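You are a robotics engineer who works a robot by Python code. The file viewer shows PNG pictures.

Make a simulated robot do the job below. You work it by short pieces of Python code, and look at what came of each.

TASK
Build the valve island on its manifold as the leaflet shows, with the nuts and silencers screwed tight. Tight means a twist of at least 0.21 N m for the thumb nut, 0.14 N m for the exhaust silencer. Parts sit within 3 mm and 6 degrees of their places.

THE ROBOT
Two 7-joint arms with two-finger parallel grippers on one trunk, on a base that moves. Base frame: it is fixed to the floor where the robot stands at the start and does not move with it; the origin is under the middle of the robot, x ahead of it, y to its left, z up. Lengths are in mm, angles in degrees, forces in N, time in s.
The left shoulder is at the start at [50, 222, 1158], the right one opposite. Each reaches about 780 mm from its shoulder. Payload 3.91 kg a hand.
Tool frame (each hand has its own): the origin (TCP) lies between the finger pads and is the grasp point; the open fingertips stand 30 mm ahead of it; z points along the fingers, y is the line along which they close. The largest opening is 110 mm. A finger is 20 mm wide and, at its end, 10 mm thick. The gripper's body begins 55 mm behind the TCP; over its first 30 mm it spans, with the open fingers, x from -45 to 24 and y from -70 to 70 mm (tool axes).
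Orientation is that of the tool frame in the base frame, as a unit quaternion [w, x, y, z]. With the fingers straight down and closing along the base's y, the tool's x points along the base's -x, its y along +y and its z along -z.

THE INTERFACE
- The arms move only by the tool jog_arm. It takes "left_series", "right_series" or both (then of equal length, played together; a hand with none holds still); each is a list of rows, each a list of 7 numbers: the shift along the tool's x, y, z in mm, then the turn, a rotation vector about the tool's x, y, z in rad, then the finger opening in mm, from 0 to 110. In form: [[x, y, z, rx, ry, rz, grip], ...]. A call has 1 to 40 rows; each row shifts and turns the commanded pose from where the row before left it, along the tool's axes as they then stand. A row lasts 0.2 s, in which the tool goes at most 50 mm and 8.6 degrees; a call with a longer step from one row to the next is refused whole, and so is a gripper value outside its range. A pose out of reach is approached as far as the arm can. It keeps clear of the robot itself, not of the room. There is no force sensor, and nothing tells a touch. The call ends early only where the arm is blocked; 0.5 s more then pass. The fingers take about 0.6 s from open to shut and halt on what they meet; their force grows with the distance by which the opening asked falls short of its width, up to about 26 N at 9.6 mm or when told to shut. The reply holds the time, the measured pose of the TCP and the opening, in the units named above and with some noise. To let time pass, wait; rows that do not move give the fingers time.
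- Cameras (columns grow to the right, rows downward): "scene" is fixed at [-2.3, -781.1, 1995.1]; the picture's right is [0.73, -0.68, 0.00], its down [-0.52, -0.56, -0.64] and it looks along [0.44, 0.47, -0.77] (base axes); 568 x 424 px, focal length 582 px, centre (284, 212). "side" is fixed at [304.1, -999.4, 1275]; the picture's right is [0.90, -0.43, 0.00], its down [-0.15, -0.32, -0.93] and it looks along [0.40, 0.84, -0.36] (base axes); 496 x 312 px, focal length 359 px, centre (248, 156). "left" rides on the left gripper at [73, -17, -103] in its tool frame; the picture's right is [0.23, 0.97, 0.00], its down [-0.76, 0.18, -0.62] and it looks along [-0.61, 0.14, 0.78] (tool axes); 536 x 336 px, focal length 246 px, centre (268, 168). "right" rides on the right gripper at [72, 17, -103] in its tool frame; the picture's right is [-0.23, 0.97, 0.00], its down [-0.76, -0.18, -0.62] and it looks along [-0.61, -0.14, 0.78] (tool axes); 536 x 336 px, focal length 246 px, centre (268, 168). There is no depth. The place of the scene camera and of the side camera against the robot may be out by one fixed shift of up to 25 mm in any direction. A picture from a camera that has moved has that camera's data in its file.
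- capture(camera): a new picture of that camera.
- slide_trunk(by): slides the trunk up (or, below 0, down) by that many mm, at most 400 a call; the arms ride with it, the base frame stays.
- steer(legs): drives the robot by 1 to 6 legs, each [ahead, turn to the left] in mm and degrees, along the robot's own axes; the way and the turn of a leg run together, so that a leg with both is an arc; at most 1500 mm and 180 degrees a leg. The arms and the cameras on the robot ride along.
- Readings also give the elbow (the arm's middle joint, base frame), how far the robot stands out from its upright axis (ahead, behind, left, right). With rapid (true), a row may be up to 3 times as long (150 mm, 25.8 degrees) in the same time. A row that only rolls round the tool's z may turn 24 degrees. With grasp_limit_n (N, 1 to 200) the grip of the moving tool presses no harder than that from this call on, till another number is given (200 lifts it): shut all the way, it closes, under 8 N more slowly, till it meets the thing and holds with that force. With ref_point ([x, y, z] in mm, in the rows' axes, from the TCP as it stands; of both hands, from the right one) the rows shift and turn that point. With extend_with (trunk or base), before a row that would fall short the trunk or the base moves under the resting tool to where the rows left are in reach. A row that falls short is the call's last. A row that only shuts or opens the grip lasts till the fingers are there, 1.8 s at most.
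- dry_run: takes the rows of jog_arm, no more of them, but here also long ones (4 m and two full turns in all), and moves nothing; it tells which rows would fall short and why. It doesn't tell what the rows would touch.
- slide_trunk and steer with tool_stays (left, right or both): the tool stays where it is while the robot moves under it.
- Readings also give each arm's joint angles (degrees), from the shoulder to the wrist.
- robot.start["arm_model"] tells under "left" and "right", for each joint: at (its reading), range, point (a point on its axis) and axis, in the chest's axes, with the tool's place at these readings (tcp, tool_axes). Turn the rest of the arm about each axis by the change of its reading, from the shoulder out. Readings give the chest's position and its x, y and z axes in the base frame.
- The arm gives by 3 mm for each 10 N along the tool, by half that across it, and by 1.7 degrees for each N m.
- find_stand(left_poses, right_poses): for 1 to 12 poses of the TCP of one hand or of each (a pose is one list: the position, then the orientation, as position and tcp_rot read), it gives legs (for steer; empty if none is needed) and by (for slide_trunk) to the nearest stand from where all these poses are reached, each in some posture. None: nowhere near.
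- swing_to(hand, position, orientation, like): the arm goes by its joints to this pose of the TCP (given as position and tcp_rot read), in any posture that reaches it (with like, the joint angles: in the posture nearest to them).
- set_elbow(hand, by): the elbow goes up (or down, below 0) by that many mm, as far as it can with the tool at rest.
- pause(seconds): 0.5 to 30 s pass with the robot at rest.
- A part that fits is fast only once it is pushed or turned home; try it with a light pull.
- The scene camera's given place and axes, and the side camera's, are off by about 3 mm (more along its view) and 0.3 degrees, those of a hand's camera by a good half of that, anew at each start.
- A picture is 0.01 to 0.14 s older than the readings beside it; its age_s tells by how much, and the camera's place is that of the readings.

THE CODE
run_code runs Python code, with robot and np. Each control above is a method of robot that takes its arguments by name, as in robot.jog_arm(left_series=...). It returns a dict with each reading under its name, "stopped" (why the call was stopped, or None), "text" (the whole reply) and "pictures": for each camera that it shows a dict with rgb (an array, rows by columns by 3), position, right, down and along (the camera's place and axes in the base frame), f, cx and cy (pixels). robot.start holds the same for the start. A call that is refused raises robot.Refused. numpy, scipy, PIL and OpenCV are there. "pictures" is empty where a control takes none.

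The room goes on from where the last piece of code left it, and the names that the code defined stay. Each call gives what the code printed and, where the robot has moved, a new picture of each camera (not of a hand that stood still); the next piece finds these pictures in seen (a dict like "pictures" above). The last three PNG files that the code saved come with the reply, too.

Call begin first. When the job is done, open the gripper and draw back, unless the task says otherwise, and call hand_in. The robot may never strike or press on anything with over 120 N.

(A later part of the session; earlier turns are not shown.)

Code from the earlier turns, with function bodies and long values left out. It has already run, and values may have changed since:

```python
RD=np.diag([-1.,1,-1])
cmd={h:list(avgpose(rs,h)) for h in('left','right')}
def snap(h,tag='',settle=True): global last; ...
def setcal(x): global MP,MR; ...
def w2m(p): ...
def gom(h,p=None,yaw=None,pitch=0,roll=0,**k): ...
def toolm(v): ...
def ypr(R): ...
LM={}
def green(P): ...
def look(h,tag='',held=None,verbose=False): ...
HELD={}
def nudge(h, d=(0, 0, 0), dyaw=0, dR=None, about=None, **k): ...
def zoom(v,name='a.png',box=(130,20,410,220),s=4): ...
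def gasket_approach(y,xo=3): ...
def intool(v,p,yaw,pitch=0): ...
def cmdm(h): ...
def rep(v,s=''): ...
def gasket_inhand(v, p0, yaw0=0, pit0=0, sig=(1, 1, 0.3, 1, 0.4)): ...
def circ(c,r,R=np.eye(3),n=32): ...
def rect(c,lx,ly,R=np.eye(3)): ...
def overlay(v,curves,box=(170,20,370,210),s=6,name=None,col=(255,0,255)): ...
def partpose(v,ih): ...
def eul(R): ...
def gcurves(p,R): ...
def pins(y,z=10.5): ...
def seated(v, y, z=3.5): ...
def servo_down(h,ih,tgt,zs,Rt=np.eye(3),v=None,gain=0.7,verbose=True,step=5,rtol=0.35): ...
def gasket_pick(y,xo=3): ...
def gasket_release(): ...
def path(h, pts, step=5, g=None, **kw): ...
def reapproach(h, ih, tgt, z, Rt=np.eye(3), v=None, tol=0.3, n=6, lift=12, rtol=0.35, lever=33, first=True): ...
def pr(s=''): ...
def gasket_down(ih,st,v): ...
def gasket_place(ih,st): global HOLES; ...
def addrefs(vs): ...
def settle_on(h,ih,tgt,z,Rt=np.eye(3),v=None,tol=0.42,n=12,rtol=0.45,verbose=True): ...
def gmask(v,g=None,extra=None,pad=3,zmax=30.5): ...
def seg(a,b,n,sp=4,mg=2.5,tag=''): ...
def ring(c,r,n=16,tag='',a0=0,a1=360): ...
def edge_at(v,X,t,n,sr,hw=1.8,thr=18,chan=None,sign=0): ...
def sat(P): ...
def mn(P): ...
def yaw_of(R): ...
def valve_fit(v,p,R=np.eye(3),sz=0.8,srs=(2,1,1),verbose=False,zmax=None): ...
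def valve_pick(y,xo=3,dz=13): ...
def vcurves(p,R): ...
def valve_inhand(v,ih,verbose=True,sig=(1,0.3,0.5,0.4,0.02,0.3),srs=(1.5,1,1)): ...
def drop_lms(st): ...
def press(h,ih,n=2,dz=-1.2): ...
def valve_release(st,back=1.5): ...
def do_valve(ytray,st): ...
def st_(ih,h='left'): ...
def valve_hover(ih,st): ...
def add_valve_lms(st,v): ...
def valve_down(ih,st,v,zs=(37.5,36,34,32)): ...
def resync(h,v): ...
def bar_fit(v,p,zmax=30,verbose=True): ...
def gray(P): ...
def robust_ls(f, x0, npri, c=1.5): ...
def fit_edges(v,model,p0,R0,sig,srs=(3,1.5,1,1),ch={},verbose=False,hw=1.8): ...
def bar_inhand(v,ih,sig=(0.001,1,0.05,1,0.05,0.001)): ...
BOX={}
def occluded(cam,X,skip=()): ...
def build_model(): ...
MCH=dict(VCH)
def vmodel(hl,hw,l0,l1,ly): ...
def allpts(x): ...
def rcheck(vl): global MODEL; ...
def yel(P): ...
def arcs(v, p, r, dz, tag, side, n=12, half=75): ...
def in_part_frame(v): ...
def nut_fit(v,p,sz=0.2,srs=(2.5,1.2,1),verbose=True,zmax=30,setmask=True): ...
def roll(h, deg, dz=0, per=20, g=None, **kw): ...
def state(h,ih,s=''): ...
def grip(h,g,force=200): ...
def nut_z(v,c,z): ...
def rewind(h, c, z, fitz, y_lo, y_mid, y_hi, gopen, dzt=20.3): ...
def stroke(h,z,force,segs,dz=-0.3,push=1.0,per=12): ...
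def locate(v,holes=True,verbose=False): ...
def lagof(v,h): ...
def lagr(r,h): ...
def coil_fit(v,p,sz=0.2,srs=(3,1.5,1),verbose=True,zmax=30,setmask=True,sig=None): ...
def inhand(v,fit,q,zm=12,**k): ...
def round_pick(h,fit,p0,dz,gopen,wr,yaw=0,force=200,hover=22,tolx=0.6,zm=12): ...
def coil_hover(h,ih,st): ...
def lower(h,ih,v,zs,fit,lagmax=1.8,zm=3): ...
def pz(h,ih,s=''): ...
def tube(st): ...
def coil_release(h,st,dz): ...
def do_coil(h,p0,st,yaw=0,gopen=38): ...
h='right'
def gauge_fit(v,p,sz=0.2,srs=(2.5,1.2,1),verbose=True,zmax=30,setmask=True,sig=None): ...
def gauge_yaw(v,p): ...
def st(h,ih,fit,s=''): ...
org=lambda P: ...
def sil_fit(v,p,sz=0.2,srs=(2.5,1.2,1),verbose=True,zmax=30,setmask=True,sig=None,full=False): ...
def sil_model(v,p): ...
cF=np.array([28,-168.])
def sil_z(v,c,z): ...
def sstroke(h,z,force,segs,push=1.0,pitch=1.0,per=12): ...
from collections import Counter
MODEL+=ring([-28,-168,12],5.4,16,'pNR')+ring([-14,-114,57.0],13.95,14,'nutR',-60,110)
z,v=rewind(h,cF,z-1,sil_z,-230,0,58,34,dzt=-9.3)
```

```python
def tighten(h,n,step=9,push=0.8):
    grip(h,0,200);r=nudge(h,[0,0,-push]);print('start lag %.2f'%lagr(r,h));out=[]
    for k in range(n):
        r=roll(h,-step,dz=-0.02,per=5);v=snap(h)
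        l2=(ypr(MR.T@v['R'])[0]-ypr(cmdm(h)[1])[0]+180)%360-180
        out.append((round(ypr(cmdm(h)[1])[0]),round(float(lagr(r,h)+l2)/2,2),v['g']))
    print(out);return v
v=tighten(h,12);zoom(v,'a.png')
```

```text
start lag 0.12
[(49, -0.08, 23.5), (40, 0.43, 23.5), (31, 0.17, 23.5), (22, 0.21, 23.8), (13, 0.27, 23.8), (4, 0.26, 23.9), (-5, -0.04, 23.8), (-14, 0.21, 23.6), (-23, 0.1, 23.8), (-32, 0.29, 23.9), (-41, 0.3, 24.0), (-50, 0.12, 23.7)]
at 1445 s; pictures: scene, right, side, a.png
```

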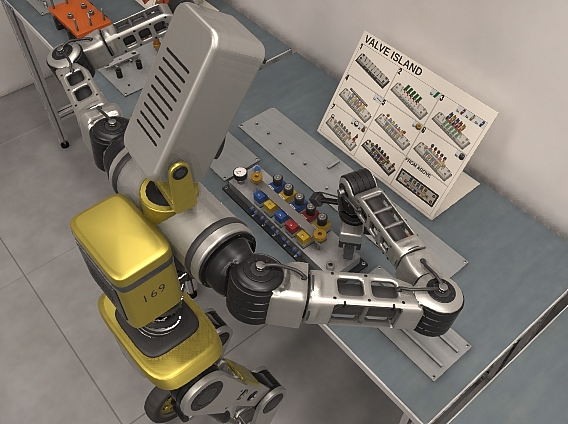

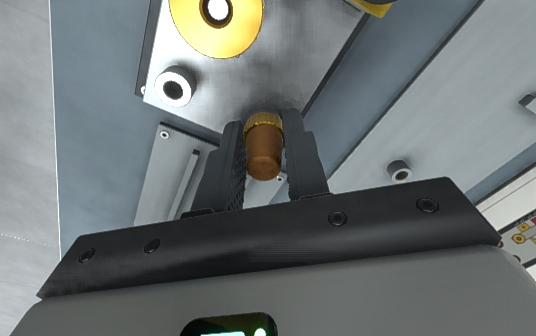

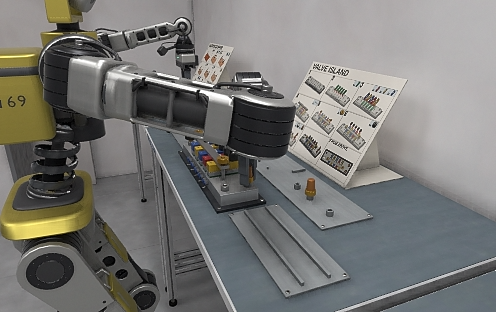

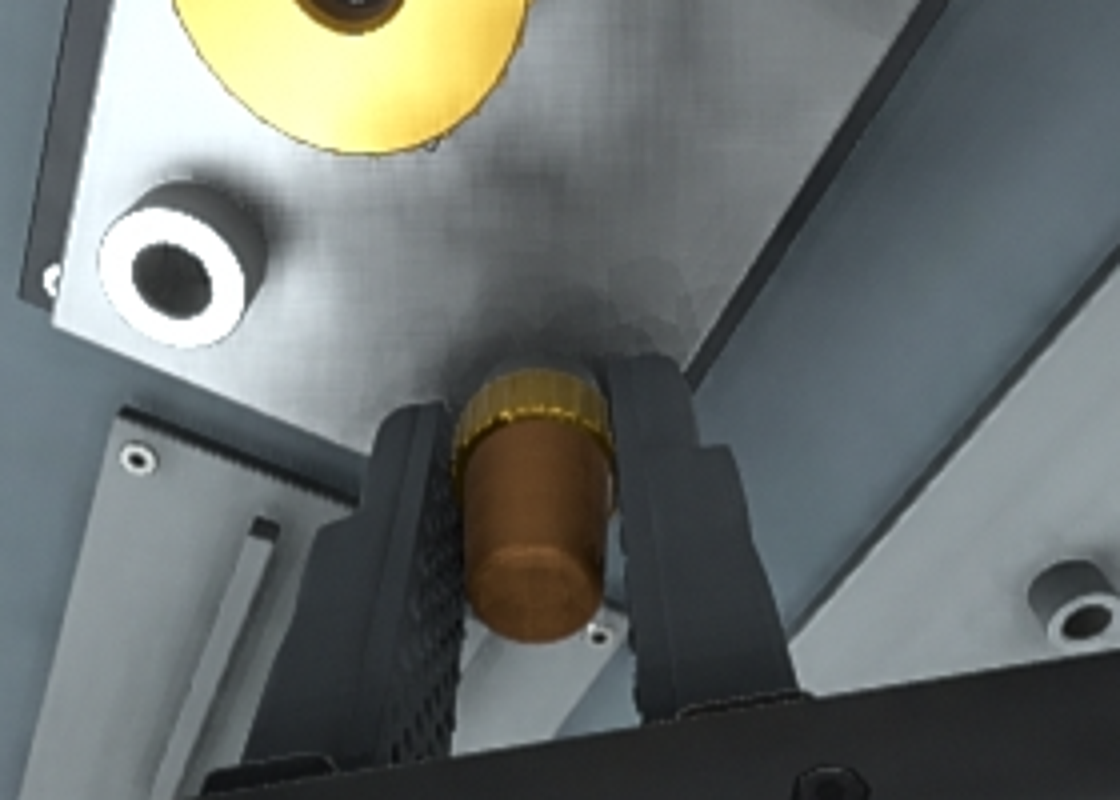

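```python
r=grip(h,34);print('free lag',[round(float((ypr(MR.T@snap(h)['R'])[0]-ypr(cmdm(h)[1])[0]+180)%360-180),2) for k in range(5)])
roll(h,50);HELD['right']=None;v=look(h);print(sil_z(v,cF,50),v['nlm'])
nudge(h,[0,0,25],step=8);nudge(h,[0,0,35],step=15);v=look(h);resync(h,v);print(sil_z(v,cF,50),v['nlm'],toolm(v)[0]);zoom(v,'a.png')
BOX['silF']=([17,-179,12],[39,-157,50])
gom(h,[160,-230,100],0,quiet=True,step=25)
v,q=round_pick(h,sil_fit,[159.9,-230,20],-9,40,(22,27),yaw=0,hover=15)
for d in (4,8,20):
    nudge(h,[0,0,d],step=4);v=look(h);qq=inhand(v,sil_fit,q,verbose=False);print(d,toolm(v)[0],v['g'],qq)
zoom(v,'b.png')
```

```text
free lag [-0.03, 0.12, 0.12, 0.12, 0.12]
[  28.   -168.03   49.95] (1, 43)
[  28.   -168.05   50.04] (2, 63) [  27.87 -168.38  100.48]
 in tool [ 0.22 -2.08  0.7 ] (0, 0)
 in tool [ 0.44  0.25 -9.06] (0, 0)
fit [ 160.31 -230.97   20.1 ] [-0. -0.  0.] 19 rms 0.17 {'bot': (8, 0.0), 'far': (11, 0.02)}
gripped 23.6 [ 0.39 -0.11 -9.  ] [ 160.68 -230.87   11.1 ]
4 [ 160.56 -229.88   14.23] 23.6 [ 0.37 -0.11 -9.01]
8 [ 159.51 -229.98   23.44] 23.6 [ 0.38 -0.14 -8.98]
20 [ 160.56 -230.38   43.59] 23.6 [ 0.28 -0.16 -8.87]
at 1465 s; pictures: scene, right, side, a.png, b.png
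```

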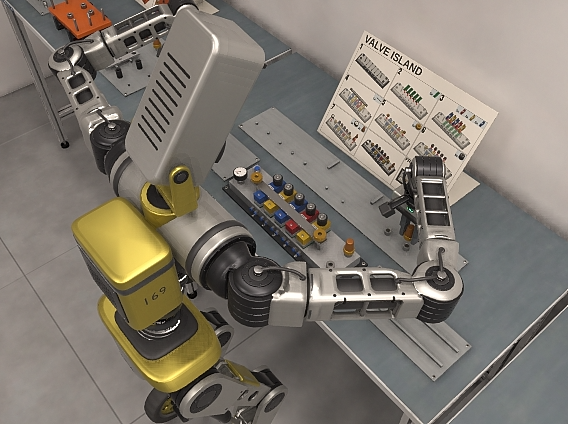

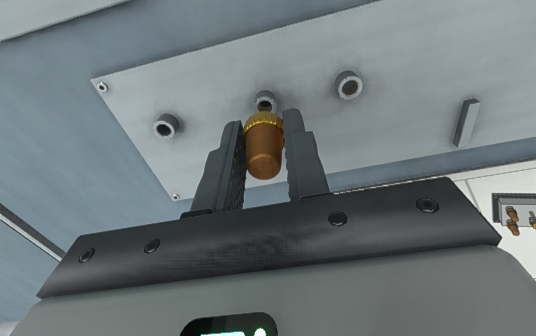

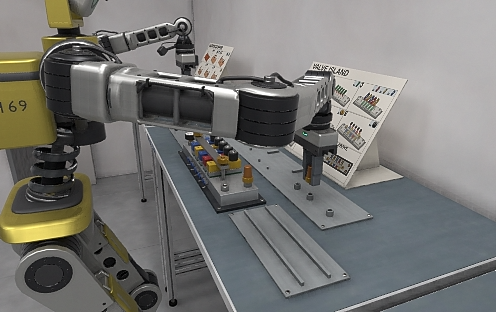

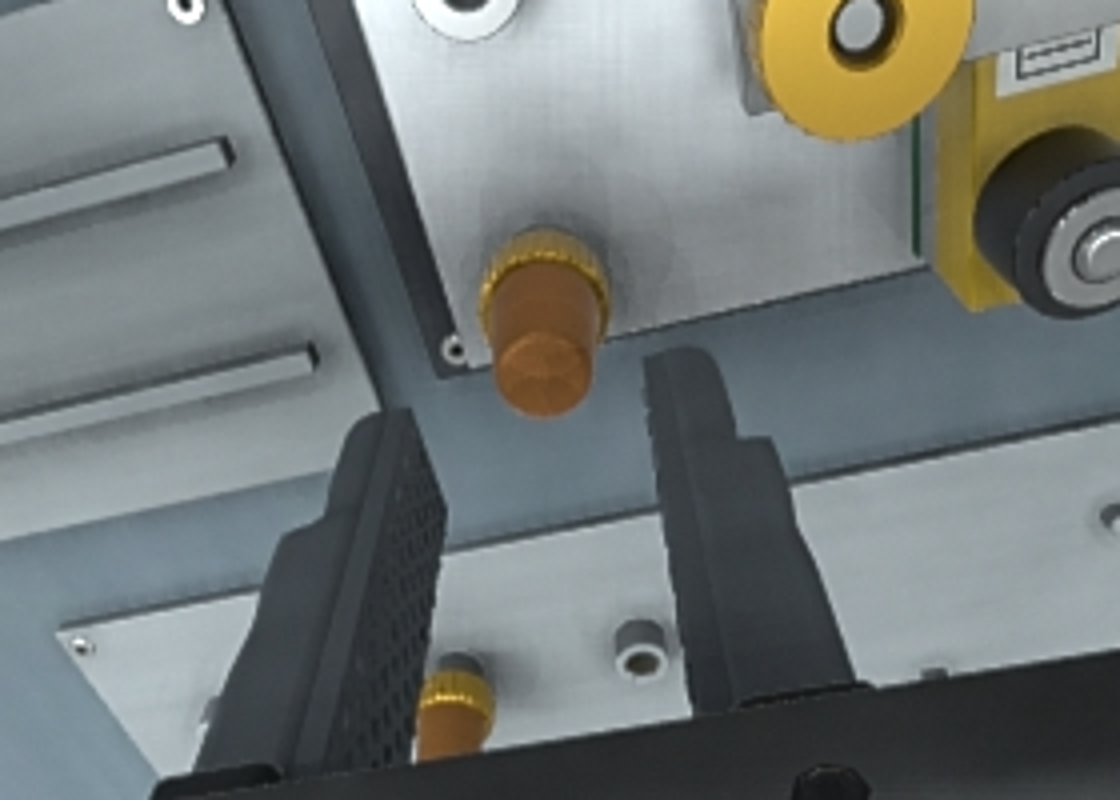

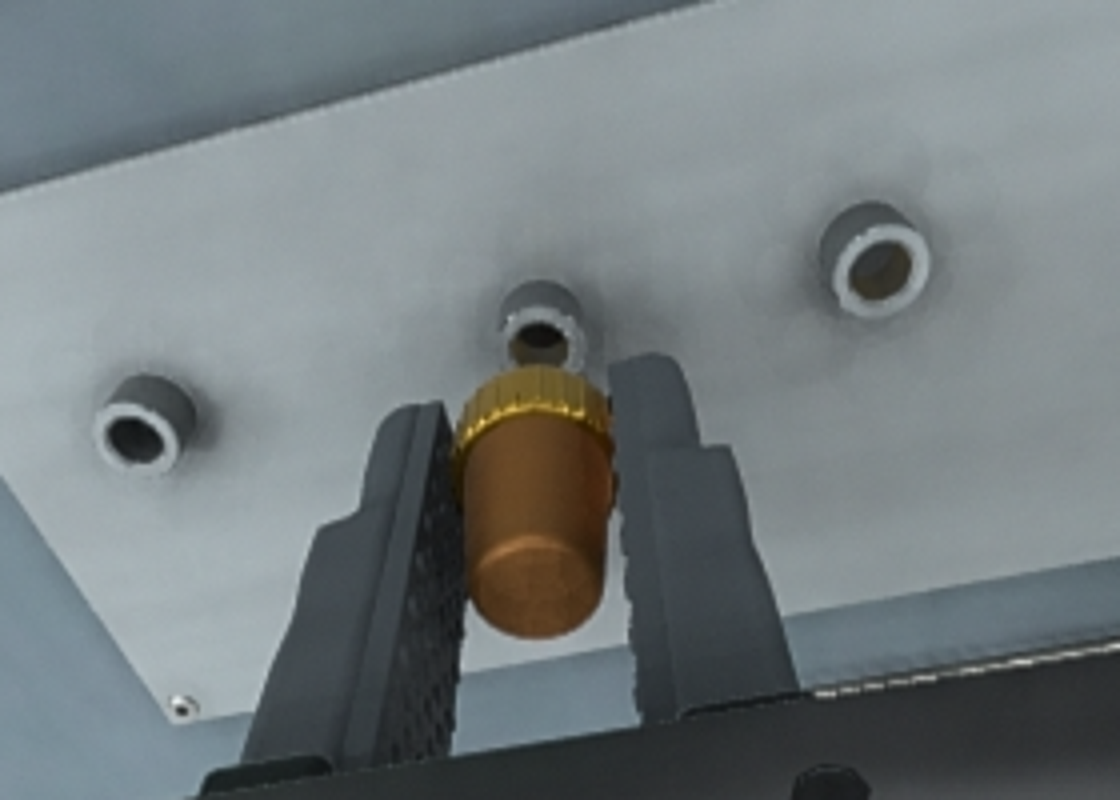

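```python
ihs=(np.array([0.3,-0.14,-9.0]),RD.copy());cN=np.array([-28,-168.])
HELD['right']=[((-14,14),(-14,14),(15,30)),((-11,11),(-11,11),(-11,17)),((-6,6),(-6,6),(28,41))]
gom(h,[160,-230,115],0,quiet=True,step=20)
gom(h,[-28,-175,115],0,quiet=True,step=25);v=look(h,verbose=True);resync(h,v)
print(inhand(v,sil_fit,ihs[0]))
gom(h,[-28,-168,72],0,quiet=True,step=10);v=look(h,verbose=True);resync(h,v)
v=settle_on(h,ihs,cN,66,v=v)
zoom(v,'a.png')
```

```text
loc (2, 110) [ 0.53 -0.18 -0.18 -0.15  0.09 -0.28] {'s_mnr': 0.08, 's_gnl': 0.2} {'l': (13, 0.0), 'lf': (12, 0.21), 'mf': (4, -0.01), 'mn': (25, -0.06), 'near': (11, 0.1), 'nutR': (14, -0.08), 'pNR': (16, -0.55), 'r': (15, 0.02)}
fit [-0.11 -0.24  8.89] [ 0. -0. -0.] 23 rms 0.24 {'bot': (10, -0.06), 'far': (10, -0.0), 'side': (3, -0.14)}
[ 0.11 -0.24 -8.89]
loc (2, 73) [ 0.22  0.02 -0.17 -0.02  0.03 -0.16] {'s_mnr': 0.08, 's_gnl': 0.06} {'l': (8, 0.02), 'lf': (9, 0.14), 'mn': (23, -0.05), 'near': (8, 0.0), 'nutR': (10, -0.04), 'pNR': (5, -0.38), 'r': (10, 0.04)}
 appr 0 err [ 3.06  1.3  15.06] [-0.22  0.02  0.06] (2, 73)
 appr 1 err [-0.21 -1.15 -0.54] [-0.2   0.04  0.11] (2, 55)
 appr 2 err [ 0.38 -0.52 -0.06] [-0.23 -0.01  0.06] (2, 56)
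 appr 3 err [ 0.15 -0.14 -0.25] [-0.24 -0.02  0.07] (2, 56)
at 1475 s; pictures: scene, right, side, a.png
```

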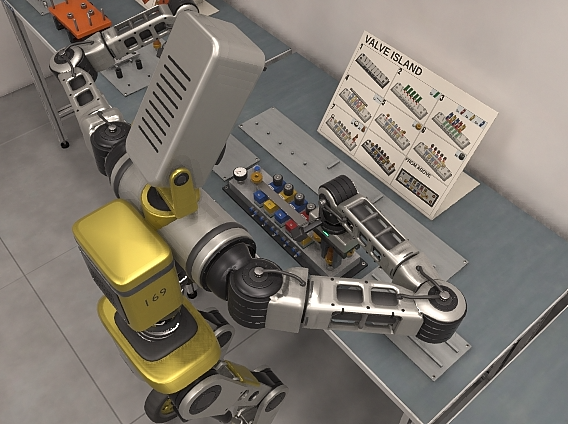

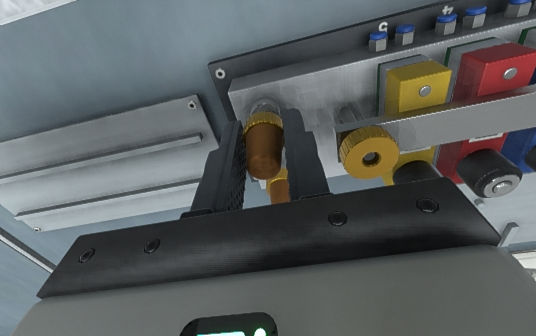

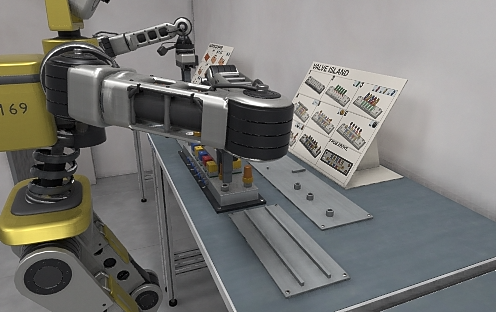

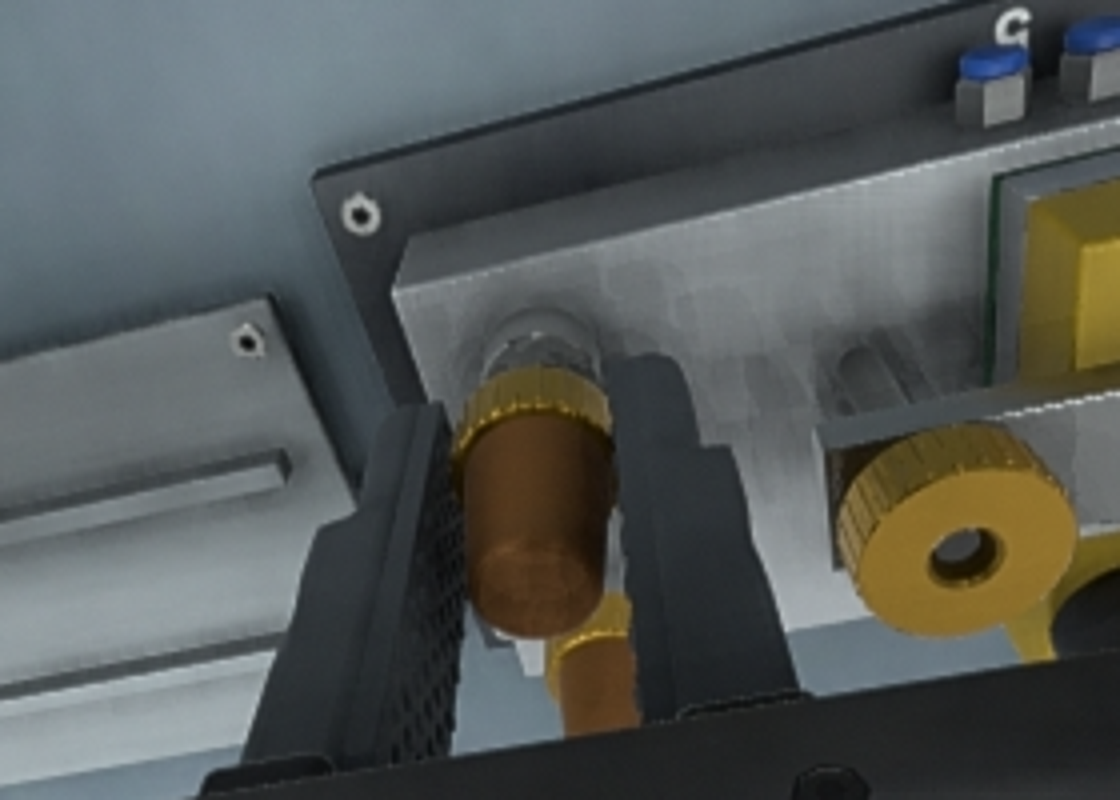

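```python
MODEL_P=list(MODEL);MODEL[:]=[m for m in MODEL if m[3]!='pNR']
z0=partpose(v,ihs)[0][2]-w2m(cmd[h][0]+cmd[h][1]@ihs[0])[2]
for k in range(9):
    nudge(h,[0,0,-3 if k==0 else -1.7],step=2);v,p=pz(h,ihs,k)
    lag=p[2]-w2m(cmd[h][0]+cmd[h][1]@ihs[0])[2]-z0
    if lag>1.3:break
print(lag);zoom(v,'b.png')
```

```text
0 [ -28.46 -167.58   62.93] cmd [ -28.03 -167.08   63.36] 23.6
1 [ -28.44 -167.6    61.07] cmd [ -28.03 -167.08   61.66] 23.6
2 [ -28.37 -167.52   59.82] cmd [ -28.03 -167.08   59.96] 23.6
3 [ -28.42 -167.53   57.6 ] cmd [ -28.03 -167.08   58.26] 23.6
4 [ -28.31 -167.6    55.75] cmd [ -28.03 -167.08   56.56] 23.6
5 [ -27.97 -167.55   55.3 ] cmd [ -28.03 -167.08   54.86] 23.6
6 [ -27.78 -167.9    53.39] cmd [ -28.03 -167.08   53.16] 23.6
7 [ -27.76 -167.87   53.37] cmd [ -28.03 -167.08   51.46] 23.6
2.517312376481989
at 1483 s; pictures: scene, right, side, b.png
```

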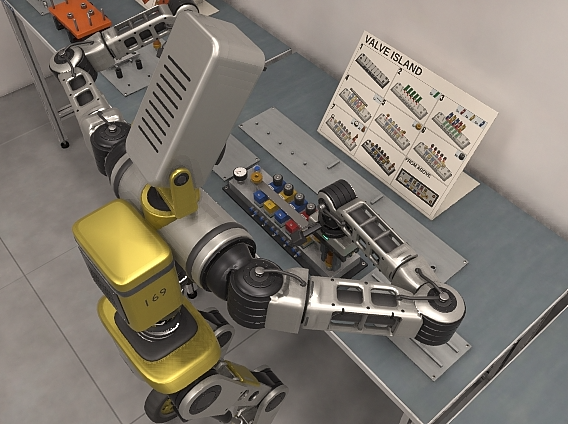

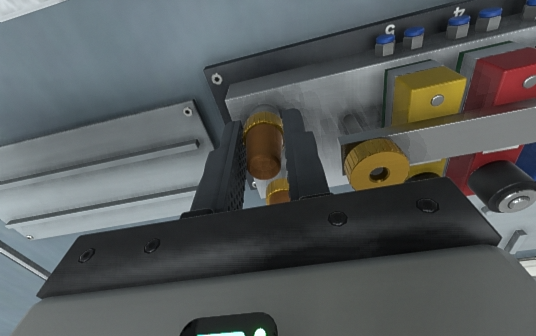

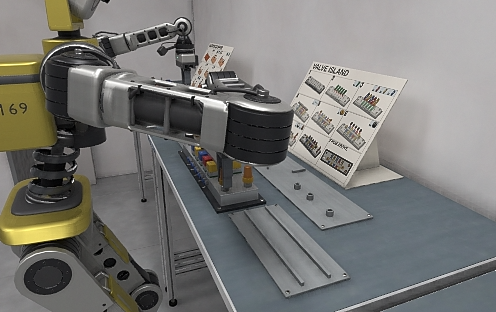

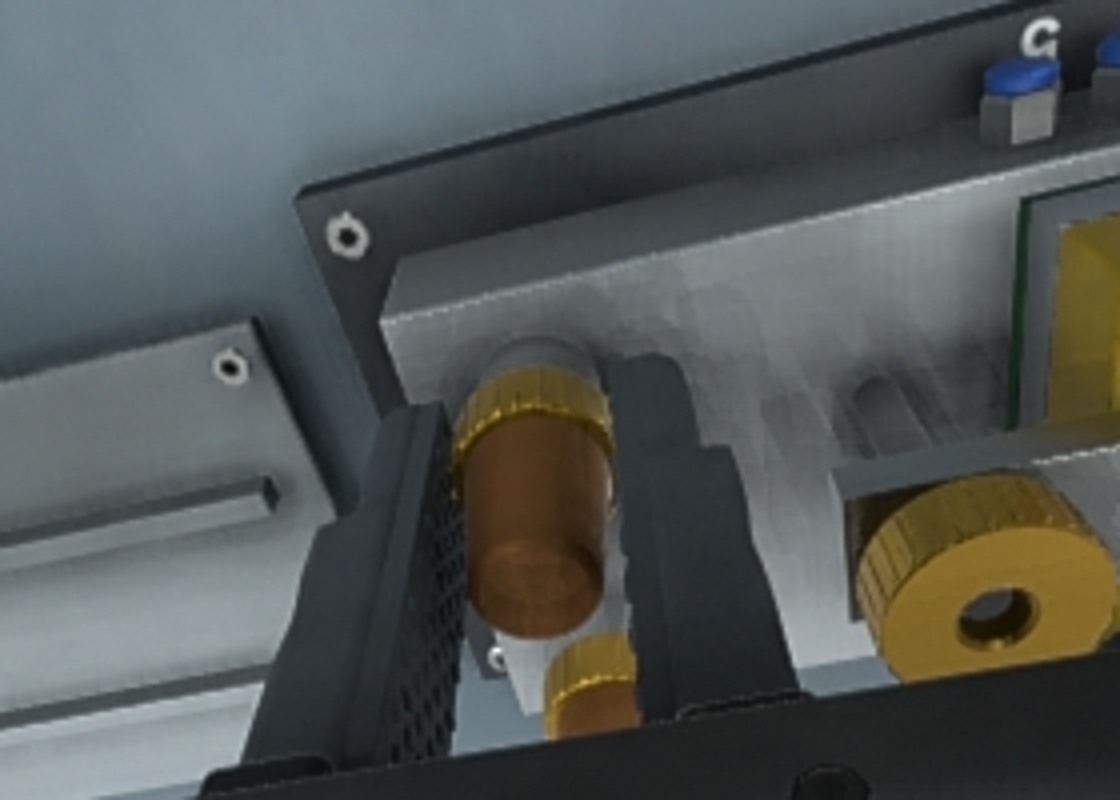

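```python
nudge(h,[0,0,1.1]);print(v['q']);resync(h,v)
v=sstroke(h,53.4,12,[45,45,45,45,45],push=0,pitch=1.35)
z,v=rewind(h,cN,52.6,sil_z,-225,0,55,33,dzt=-9.3);print(v['q'])
v=sstroke(h,z,10,[55,60,60,60,50],pitch=1.35)
z,v=rewind(h,cN,z-1,sil_z,-230,0,55,33,dzt=-9.3)
v=sstroke(h,z,10,[55,60,60,60,50],pitch=1.35)
z,v=rewind(h,cN,z-1,sil_z,-230,0,55,33,dzt=-9.3);zoom(v,'a.png')
```

```text
[80.3, 47.8, -86.3, 132.0, -97.4, 91.7, -94.8]
  yaw -45.0 lag 0.04 g 23.9 q7 -50 tool [ -27.77 -168.37   44.5 ] cmd z 45.30 (0, 34)
  yaw -90.0 lag -0.27 g 23.9 q7 -5 tool [ -28.05 -168.42   44.64] cmd z 45.13 (0, 21)
  yaw -135.0 lag -0.07 g 23.9 q7 40 tool [ -28.08 -168.5    44.11] cmd z 44.96 (1, 24)
  yaw 180.0 lag -0.10 g 23.9 q7 85 tool [ -28.6  -168.07   43.7 ] cmd z 44.79 (1, 54)
  yaw 135.0 lag -0.22 g 23.9 q7 129 tool [ -28.28 -167.53   43.72] cmd z 44.62 (0, 12)
free: part [ -28.   -167.96   53.02] tool off [ 0.33  0.7  -0.54] (2, 43)
[80.5, 47.8, -86.0, 131.9, -96.7, 91.8, -94.8]
  yaw -0.0 lag 0.25 g 24.0 q7 -95 tool [ -28.51 -168.03   44.04] cmd z 43.96 (2, 36)
  yaw -60.0 lag 0.11 g 24.0 q7 -35 tool [ -28.14 -167.72   43.67] cmd z 43.74 (0, 29)
  yaw -120.0 lag -0.08 g 24.0 q7 25 tool [ -27.57 -167.78   43.65] cmd z 43.51 (1, 25)
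  yaw -180.0 lag -0.44 g 24.0 q7 85 tool [ -27.8  -168.     43.11] cmd z 43.29 (1, 55)
  yaw 130.0 lag -0.39 g 24.0 q7 134 tool [ -27.76 -167.45   43.06] cmd z 43.10 (0, 9)
free: part [ -28.   -167.99   52.02] tool off [-0.35 -0.11  0.24] (2, 35)
  yaw 0.0 lag -0.22 g 24.3 q7 -95 tool [ -27.46 -168.     42.11] cmd z 41.65 (2, 35)
  yaw -60.0 lag -0.56 g 24.3 q7 -35 tool [ -27.78 -168.3    42.04] cmd z 41.43 (0, 29)
  yaw -120.0 lag -0.34 g 24.3 q7 25 tool [ -27.9  -168.52   41.93] cmd z 41.20 (1, 25)
  yaw -180.0 lag -0.33 g 24.3 q7 84 tool [ -28.67 -168.12   41.39] cmd z 40.98 (1, 50)
  yaw 130.0 lag -0.03 g 24.3 q7 134 tool [ -28.17 -166.9    41.14] cmd z 40.79 (1, 9)
free: part [ -28.   -167.95   51.05] tool off [ 0.13  0.55 -0.26] (2, 35)
at 1529 s; pictures: scene, right, side, a.png
```

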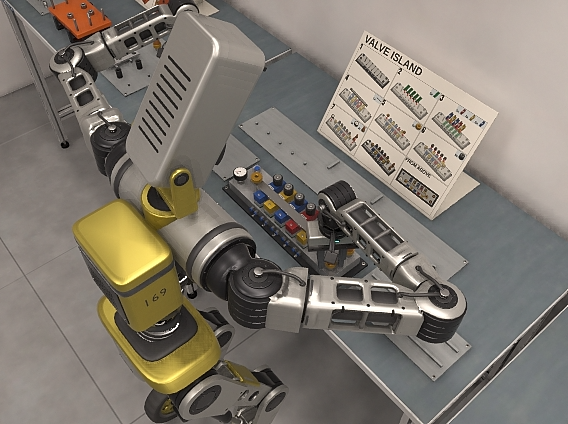

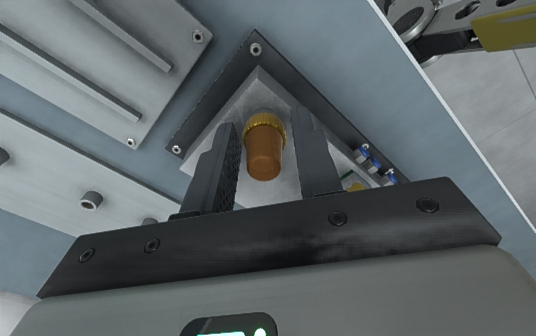

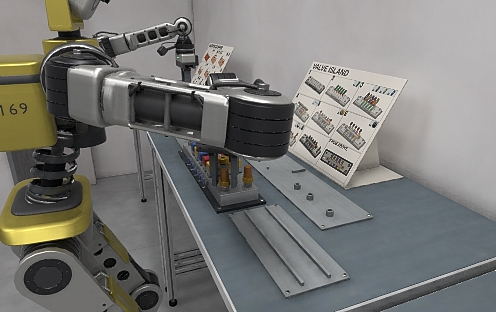

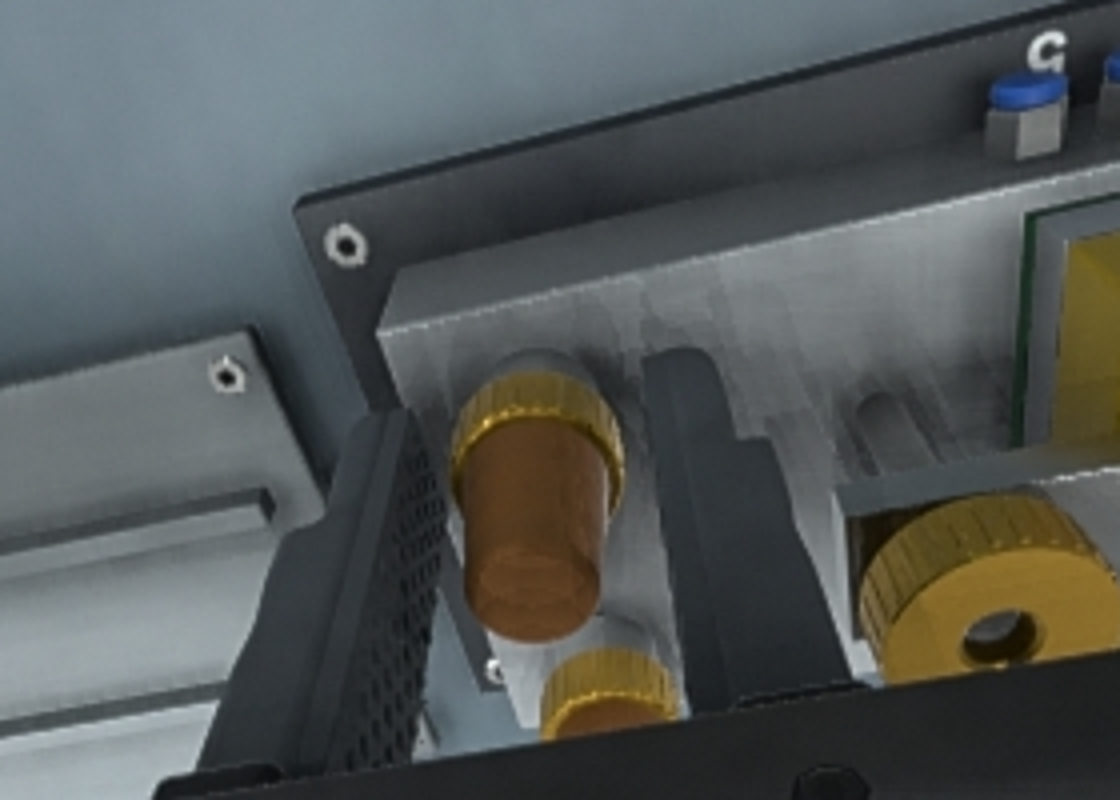

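```python
def vlag(h):
    v=look(h);cy=ypr(cmdm(h)[1])[0];w=lambda a:round(float((a-cy+180)%360-180),2)
    return (round(cy,1),w(ypr(toolm(v)[1])[0]),w(ypr(MR.T@v['R'])[0]),v['g'],v['nlm'][1],v['q'][6])
v=sstroke(h,z,10,[55,60,60,40,40,30],pitch=1.35)
z,v=rewind(h,cN,z-1,sil_z,-230,0,55,33,dzt=-9.3)
grip(h,0,200);nudge(h,[0,0,-0.8]);print(vlag(h))
for k in range(14):
    roll(h,-9,dz=-0.02,per=5);print(vlag(h))
```

```text
yaw 0.0 lag -0.22 g 24.1 q7 -95 tool [ -28.16 -167.84   41.28] cmd z 39.84 (2, 35)
  yaw -60.0 lag -0.14 g 24.1 q7 -35 tool [ -27.84 -167.96   40.82] cmd z 39.62 (0, 29)
  yaw -120.0 lag -0.08 g 24.1 q7 25 tool [ -27.68 -168.     41.03] cmd z 39.39 (1, 25)
  yaw -160.0 lag -0.33 g 24.1 q7 64 tool [ -28.   -168.16   40.7 ] cmd z 39.24 (1, 26)
  yaw 160.0 lag -0.31 g 24.1 q7 104 tool [ -28.11 -168.06   40.34] cmd z 39.09 (2, 64)
  yaw 130.0 lag 0.07 g 24.1 q7 134 tool [ -28.44 -168.28   40.38] cmd z 38.98 (0, 9)
free: part [ -28.   -168.09   50.07] tool off [ 0.16 -0.75  0.47] (2, 34)
(np.float64(55.0), -0.09, -0.11, 23.8, 8, -149.8)
(np.float64(46.0), 0.4, 0.38, 23.8, 12, -141.5)
(np.float64(37.0), 0.39, 0.42, 23.8, 15, -132.6)
(np.float64(28.0), 0.38, 0.52, 23.8, 26, -123.6)
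(np.float64(19.0), 0.05, 0.08, 23.6, 36, -114.0)
(np.float64(10.0), 0.22, 0.22, 23.5, 38, -105.2)
(np.float64(1.0), 0.24, 0.28, 24.0, 34, -96.1)
(np.float64(-8.0), 0.16, 0.2, 23.6, 41, -87.1)
(np.float64(-17.0), 0.22, 0.31, 23.7, 39, -78.2)
(np.float64(-26.0), 0.07, 0.13, 23.8, 38, -69.1)
(np.float64(-35.0), 0.23, 0.28, 23.7, 33, -60.2)
(np.float64(-44.0), 0.15, 0.17, 23.9, 35, -51.5)
(np.float64(-53.0), 0.06, 0.15, 23.9, 31, -42.5)
(np.float64(-62.0), 0.54, 0.52, 23.5, 29, -33.9)
(np.float64(-71.0), 0.27, 0.3, 23.9, 29, -24.6)
at 1565 s; pictures: scene, right, side
```

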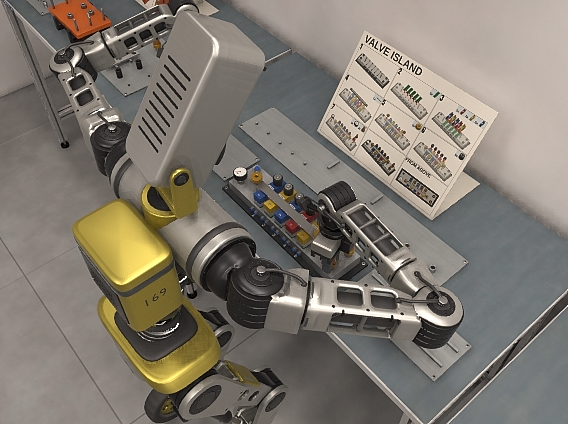

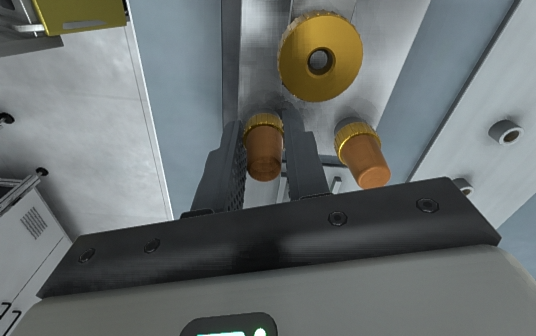

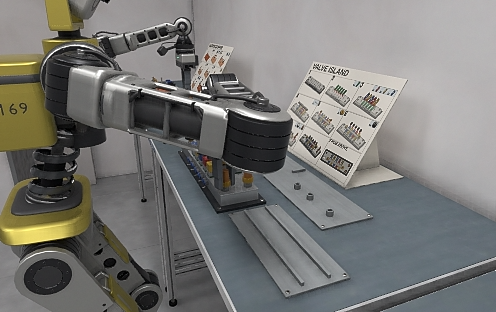

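```python
grip(h,33);HELD['right']=None;roll(h,71+55);L=[]
for k in range(12):
    roll(h,-9,per=5);a=vlag(h);L.append(a[1]);print(a,round(a[0]+a[5],1))
print(np.mean(L),np.std(L))
roll(h,53);v=look(h);print(sil_z(v,cN,50),v['nlm'],toolm(v)[0])
```

```text
(np.float64(46.0), 0.05, 0.16, 32.8, 10, -141.0) -95.0
(np.float64(37.0), -0.11, -0.19, 32.8, 15, -131.9) -94.9
(np.float64(28.0), 0.02, 0.16, 32.8, 25, -123.1) -95.1
(np.float64(19.0), -0.11, -0.26, 32.8, 35, -114.0) -95.0
(np.float64(10.0), 0.02, -0.01, 32.8, 38, -105.1) -95.1
(np.float64(1.0), -0.13, -0.18, 32.8, 34, -96.0) -95.0
(np.float64(-8.0), -0.02, -0.02, 32.8, 41, -87.3) -95.3
(np.float64(-17.0), 0.05, 0.06, 32.8, 36, -78.5) -95.5
(np.float64(-26.0), 0.01, 0.02, 32.8, 39, -69.4) -95.4
(np.float64(-35.0), 0.05, 0.03, 32.8, 33, -60.5) -95.5
(np.float64(-44.0), -0.07, -0.09, 32.8, 35, -51.5) -95.5
(np.float64(-53.0), 0.05, -0.01, 32.8, 31, -42.6) -95.6
-0.015833333333333335 0.06726295827240693
[ -28.   -167.98   50.02] (2, 34) [ -27.83 -167.91   39.89]
at 1584 s; pictures: scene, right, side
```

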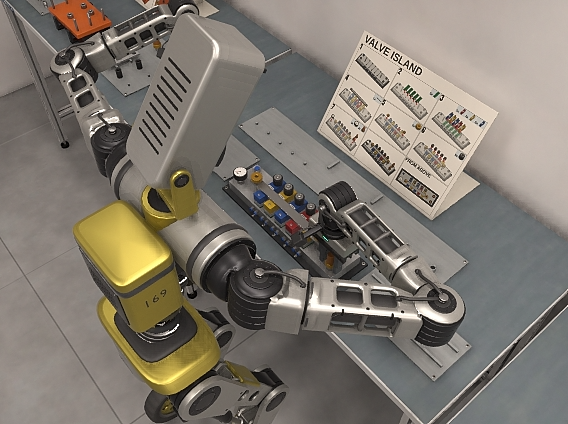

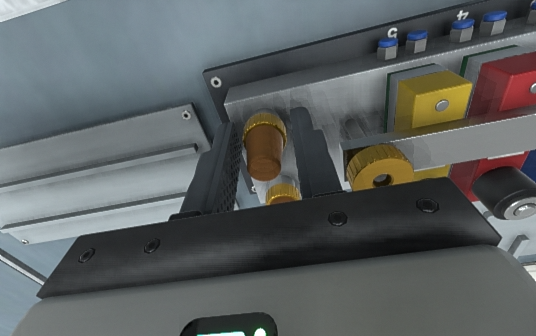

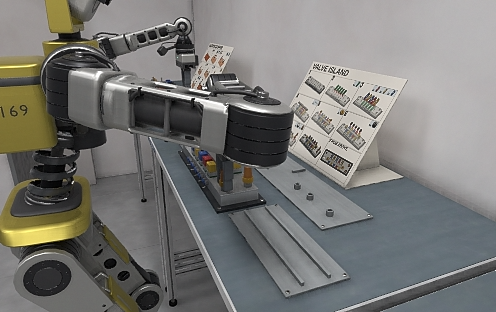

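```python
def twist_test(h,y0,n=14,step=3,gopen=33,y_now=0):
    roll(h,y0+9-y_now);B=[]
    for k in range(3):
        roll(h,-3,per=3);B.append(vlag(h)[1])
    grip(h,0,200);L=[]
    for k in range(n):
        roll(h,-step,per=3);a=vlag(h);L.append((a[1],a[3]))
    grip(h,gopen);B2=[]
    for k in range(3):
        roll(h,-3,per=3);B2.append(vlag(h)[1])
    print('free before',B,'after',B2);print(L)
    b=np.mean(B+B2);l=np.sort([x[0] for x in L])[::-1]-b
    print('twist N m: top three',l[:3]/1.7,'mean',l.mean()/1.7)
    roll(h,-(y0-n*step-9));return L
nudge(h,[0,0,0.8])
L=twist_test(h,15)
v=look(h);print(sil_z(v,cN,50),v['nlm'],toolm(v)[0],ypr(cmdm(h)[1]))
```

```text
free before [-0.05, -0.02, 0.0] after [0.17, 0.19, 0.08]
[(0.22, 24.0), (0.53, 23.7), (0.56, 23.8), (0.44, 23.7), (0.06, 23.7), (0.35, 23.7), (0.23, 23.6), (0.15, 23.6), (0.37, 23.5), (0.38, 23.5), (0.16, 23.7), (0.22, 23.7), (0.49, 23.7), (0.13, 23.7)]
twist N m: top three [0.29 0.28 0.25] mean 0.14397759103641458
[ -28.   -168.     50.05] (2, 34) [ -28.2  -167.66   40.28] [0. 0. 0.]
at 1606 s; pictures: scene, side
```

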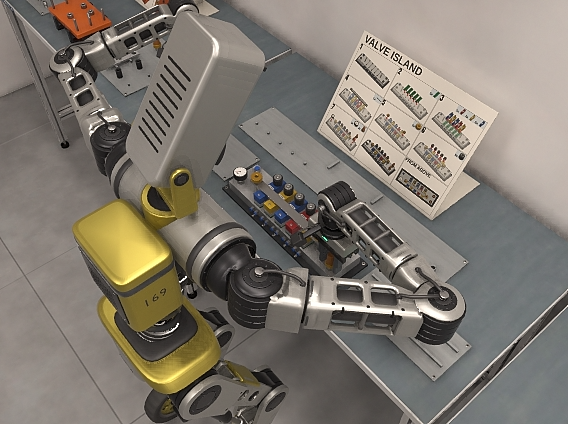

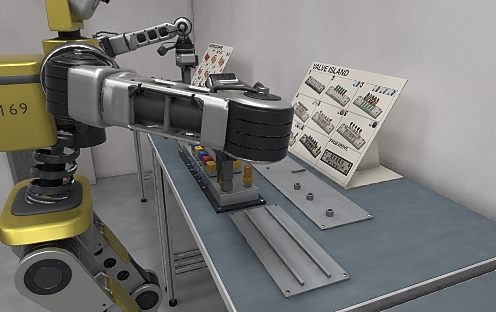

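```python
nudge(h,[0,0,25],step=8);nudge(h,[0,0,30],step=15)
BOX['silN']=([-39,-179,12],[-17,-157,50]);BOX.pop('silF')
MODEL+=ring([-28,-168,50-26.9],12.7,0,'x')
v=look(h);resync(h,v)
gom(h,[28,-168,95],0,g=34,quiet=True,step=20);v=look(h,verbose=True);resync(h,v)
gom(h,[28,-168,62],0,quiet=True,step=8);v=look(h,verbose=True);resync(h,v);print(toolm(v)[0])
gom(h,[28,-168,40.7],0,quiet=True,step=6);v=look(h,verbose=True);print(toolm(v)[0],inhand(v,sil_fit,np.array([0,0,-9.3]),verbose=False))
zoom(v,'a.png')
```

```text
loc (2, 43) [-0.18 -0.54  0.39 -0.17  0.07 -0.05] {'s_gnl': 0.1, 's_pnr': 0.11} {'l': (4, -0.04), 'lf': (8, 0.07), 'll': (2, 0.1), 'lr': (3, -0.18), 'mf': (5, -0.01), 'nutR': (14, -0.05), 'r': (7, 0.06)}
loc (2, 34) [-0.39 -0.87  0.72 -0.14  0.23  0.12] {'s_gnl': 0.05, 's_pnr': 0.08} {'l': (2, -0.11), 'lf': (8, 0.04), 'll': (1, 0.13), 'lr': (1, -0.12), 'mf': (5, 0.07), 'nutR': (14, -0.02), 'r': (3, 0.1)}
[  28.51 -168.45   61.82]
loc (1, 27) [-0.31  0.06  0.44  0.01  0.08  0.  ] {'s_gnl': 0.03} {'l': (2, -0.05), 'lf': (4, -0.01), 'lr': (1, -0.2), 'mf': (4, 0.04), 'nutR': (13, 0.01), 'r': (3, 0.06)}
[  28.82 -167.6    40.99] [ 1.03 -0.44 -9.12]
at 1614 s; pictures: scene, right, side, a.png
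```

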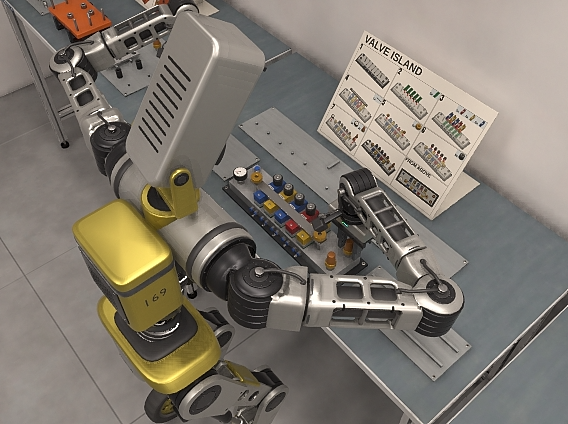

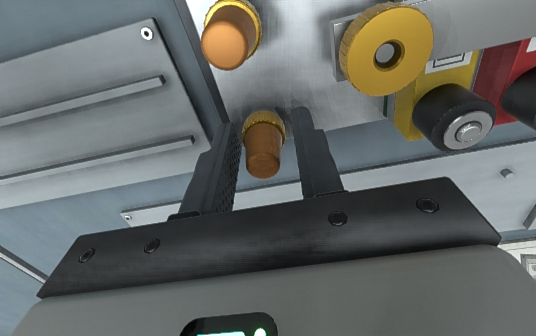

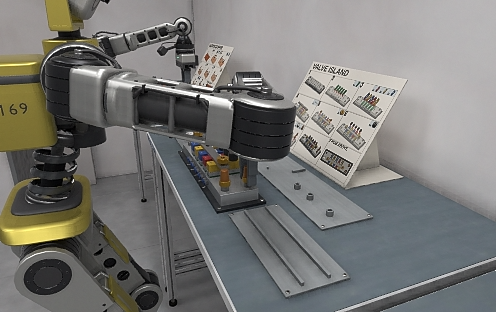

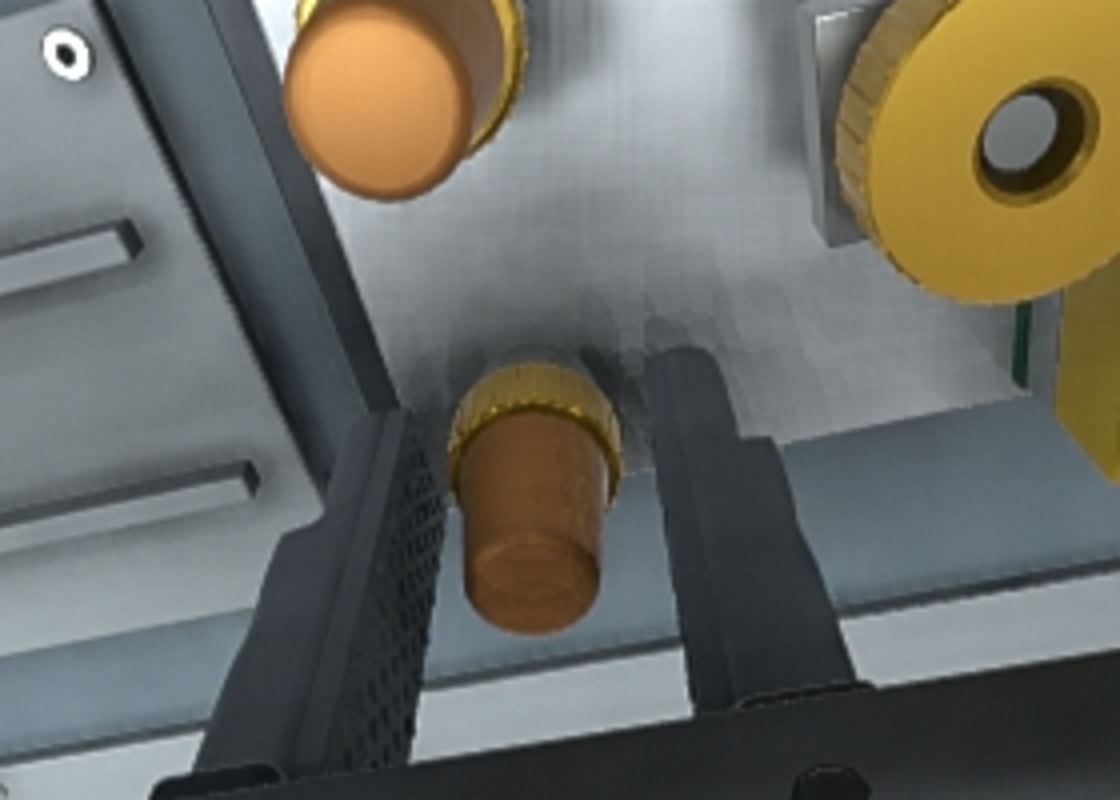

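```python
nudge(h,[-0.7,-0.3,-0.6]);v=look(h);print(toolm(v)[0])
L=twist_test(h,10,gopen=34)
v=look(h);print(sil_z(v,cF,50),v['nlm'],toolm(v)[0],ypr(cmdm(h)[1]))
```

```text
[  27.37 -167.77   40.  ]
free before [-0.03, -0.01, -0.1] after [0.01, 0.05, 0.07]
[(0.74, 23.4), (0.61, 23.9), (0.48, 23.9), (0.18, 23.9), (0.39, 23.9), (0.3, 23.8), (0.19, 23.8), (0.57, 23.6), (0.4, 23.6), (0.34, 23.9), (0.32, 23.9), (0.25, 23.9), (0.01, 24.0), (0.34, 23.8)]
twist N m: top three [0.44 0.36 0.34] mean 0.21610644257703085
[  28.   -168.07   49.86] (1, 27) [  27.92 -167.97   40.91] [-0.  0.  0.]
at 1640 s; pictures: scene, side
```

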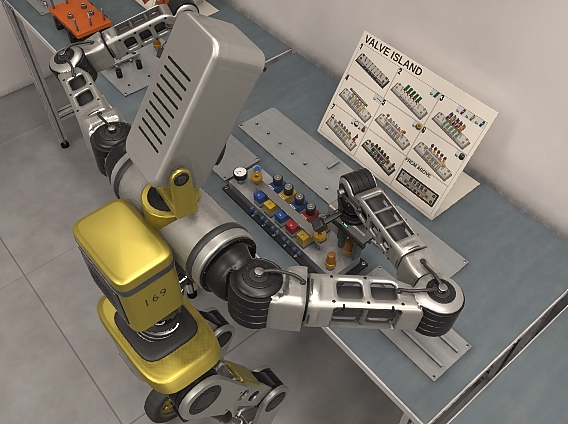

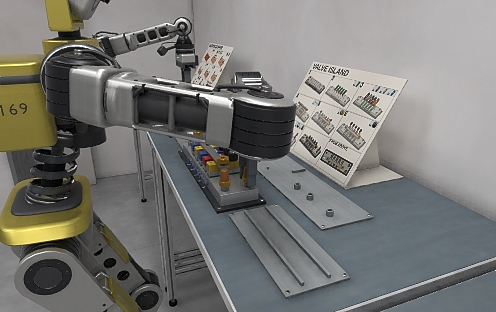

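```python
nudge(h,[0,0,25],step=8);nudge(h,[0,0,45],step=15)
BOX['silF']=([17,-179,12],[39,-157,50])
v=look(h);resync(h,v)
def over_nut(h,c):
    gom(h,[c[0],c[1],112],0,g=38,quiet=True,step=25);v=look(h);resync(h,v);p=nut_z(v,c,57.3);print('nut',p)
    gom(h,[c[0],c[1],92],0,quiet=True,step=8);v=look(h);resync(h,v);print(toolm(v)[0],v['nlm'])
    gom(h,[c[0],c[1],p[2]+20.3],0,quiet=True,step=5);v=look(h);d=np.array([c[0],c[1],p[2]+20.3])-toolm(v)[0]
    if np.abs(d).max()>0.7:nudge(h,d*0.7);v=look(h)
    print(toolm(v)[0],v['nlm'],nut_z(v,c,57.3));return v
v=over_nut(h,(-14,-114));zoom(v,'a.png')
```

```text
nut [ -14.   -113.96   57.04]
[ -14.29 -112.71   92.14] (3, 103)
[ -14.27 -113.81   77.95] (3, 97) [ -14.   -113.98   57.08]
at 1647 s; pictures: scene, right, side, a.png
```

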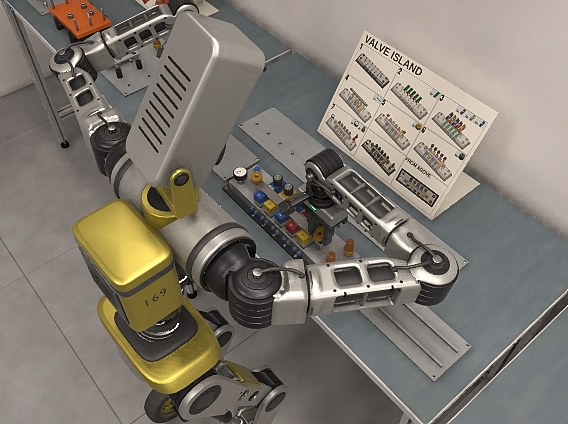

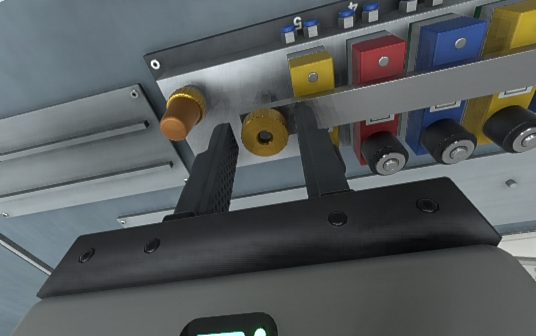

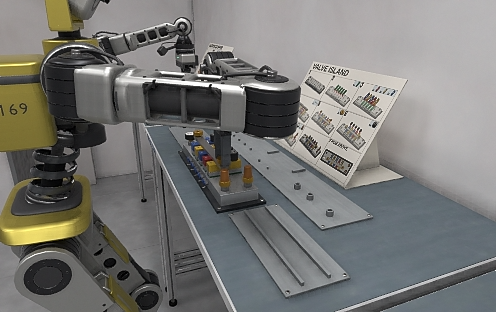

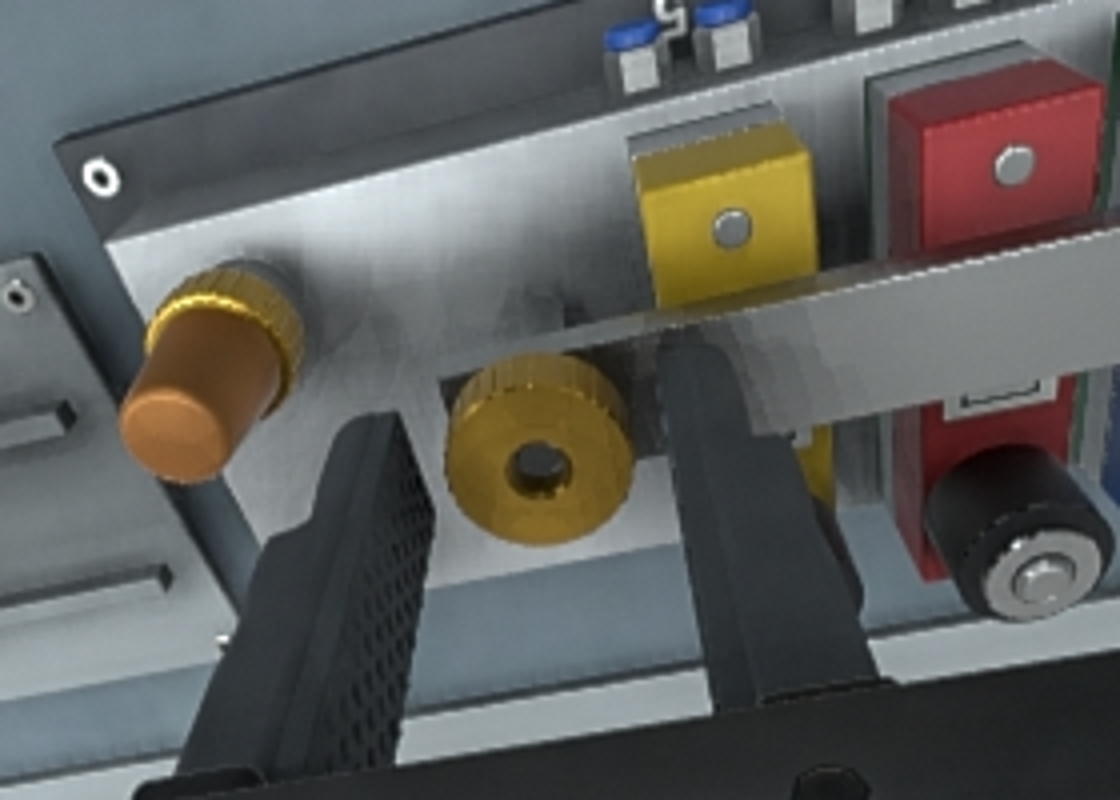

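```python
L=twist_test(h,25,gopen=38)
v=look(h);print(nut_z(v,(-14,-114),57.2),v['nlm'],toolm(v)[0])
nudge(h,[0,0,18],step=8);nudge(h,[0,0,30],step=15);v=look(h);resync(h,v)
gom(h,[-14,114,125],0,quiet=True,step=30);v=look(h);resync(h,v)
v=over_nut(h,(-14,114));zoom(v,'a.png')
```

```text
free before [0.14, 0.14, 0.14] after [0.07, -0.01, 0.0]
[(0.34, 26.8), (0.1, 26.5), (-0.02, 26.2), (0.52, 26.2), (0.41, 26.3), (0.53, 26.3), (0.39, 26.5), (0.17, 26.8), (0.44, 26.7), (0.11, 27.1), (0.3, 27.1), (0.48, 27.1), (0.01, 27.1), (0.09, 26.6)]
twist N m: top three [0.26 0.26 0.24] mean 0.11554621848739492
[ -13.99 -113.96   57.12] (3, 100) [ -13.2  -114.52   77.54]
nut [-14.   113.86  57.24]
[-13.69 114.29  91.8 ] (6, 121)
[-13.78 114.38  77.24] (6, 107) [-14.   113.97  57.58]
at 1679 s; pictures: scene, right, side, a.png
```

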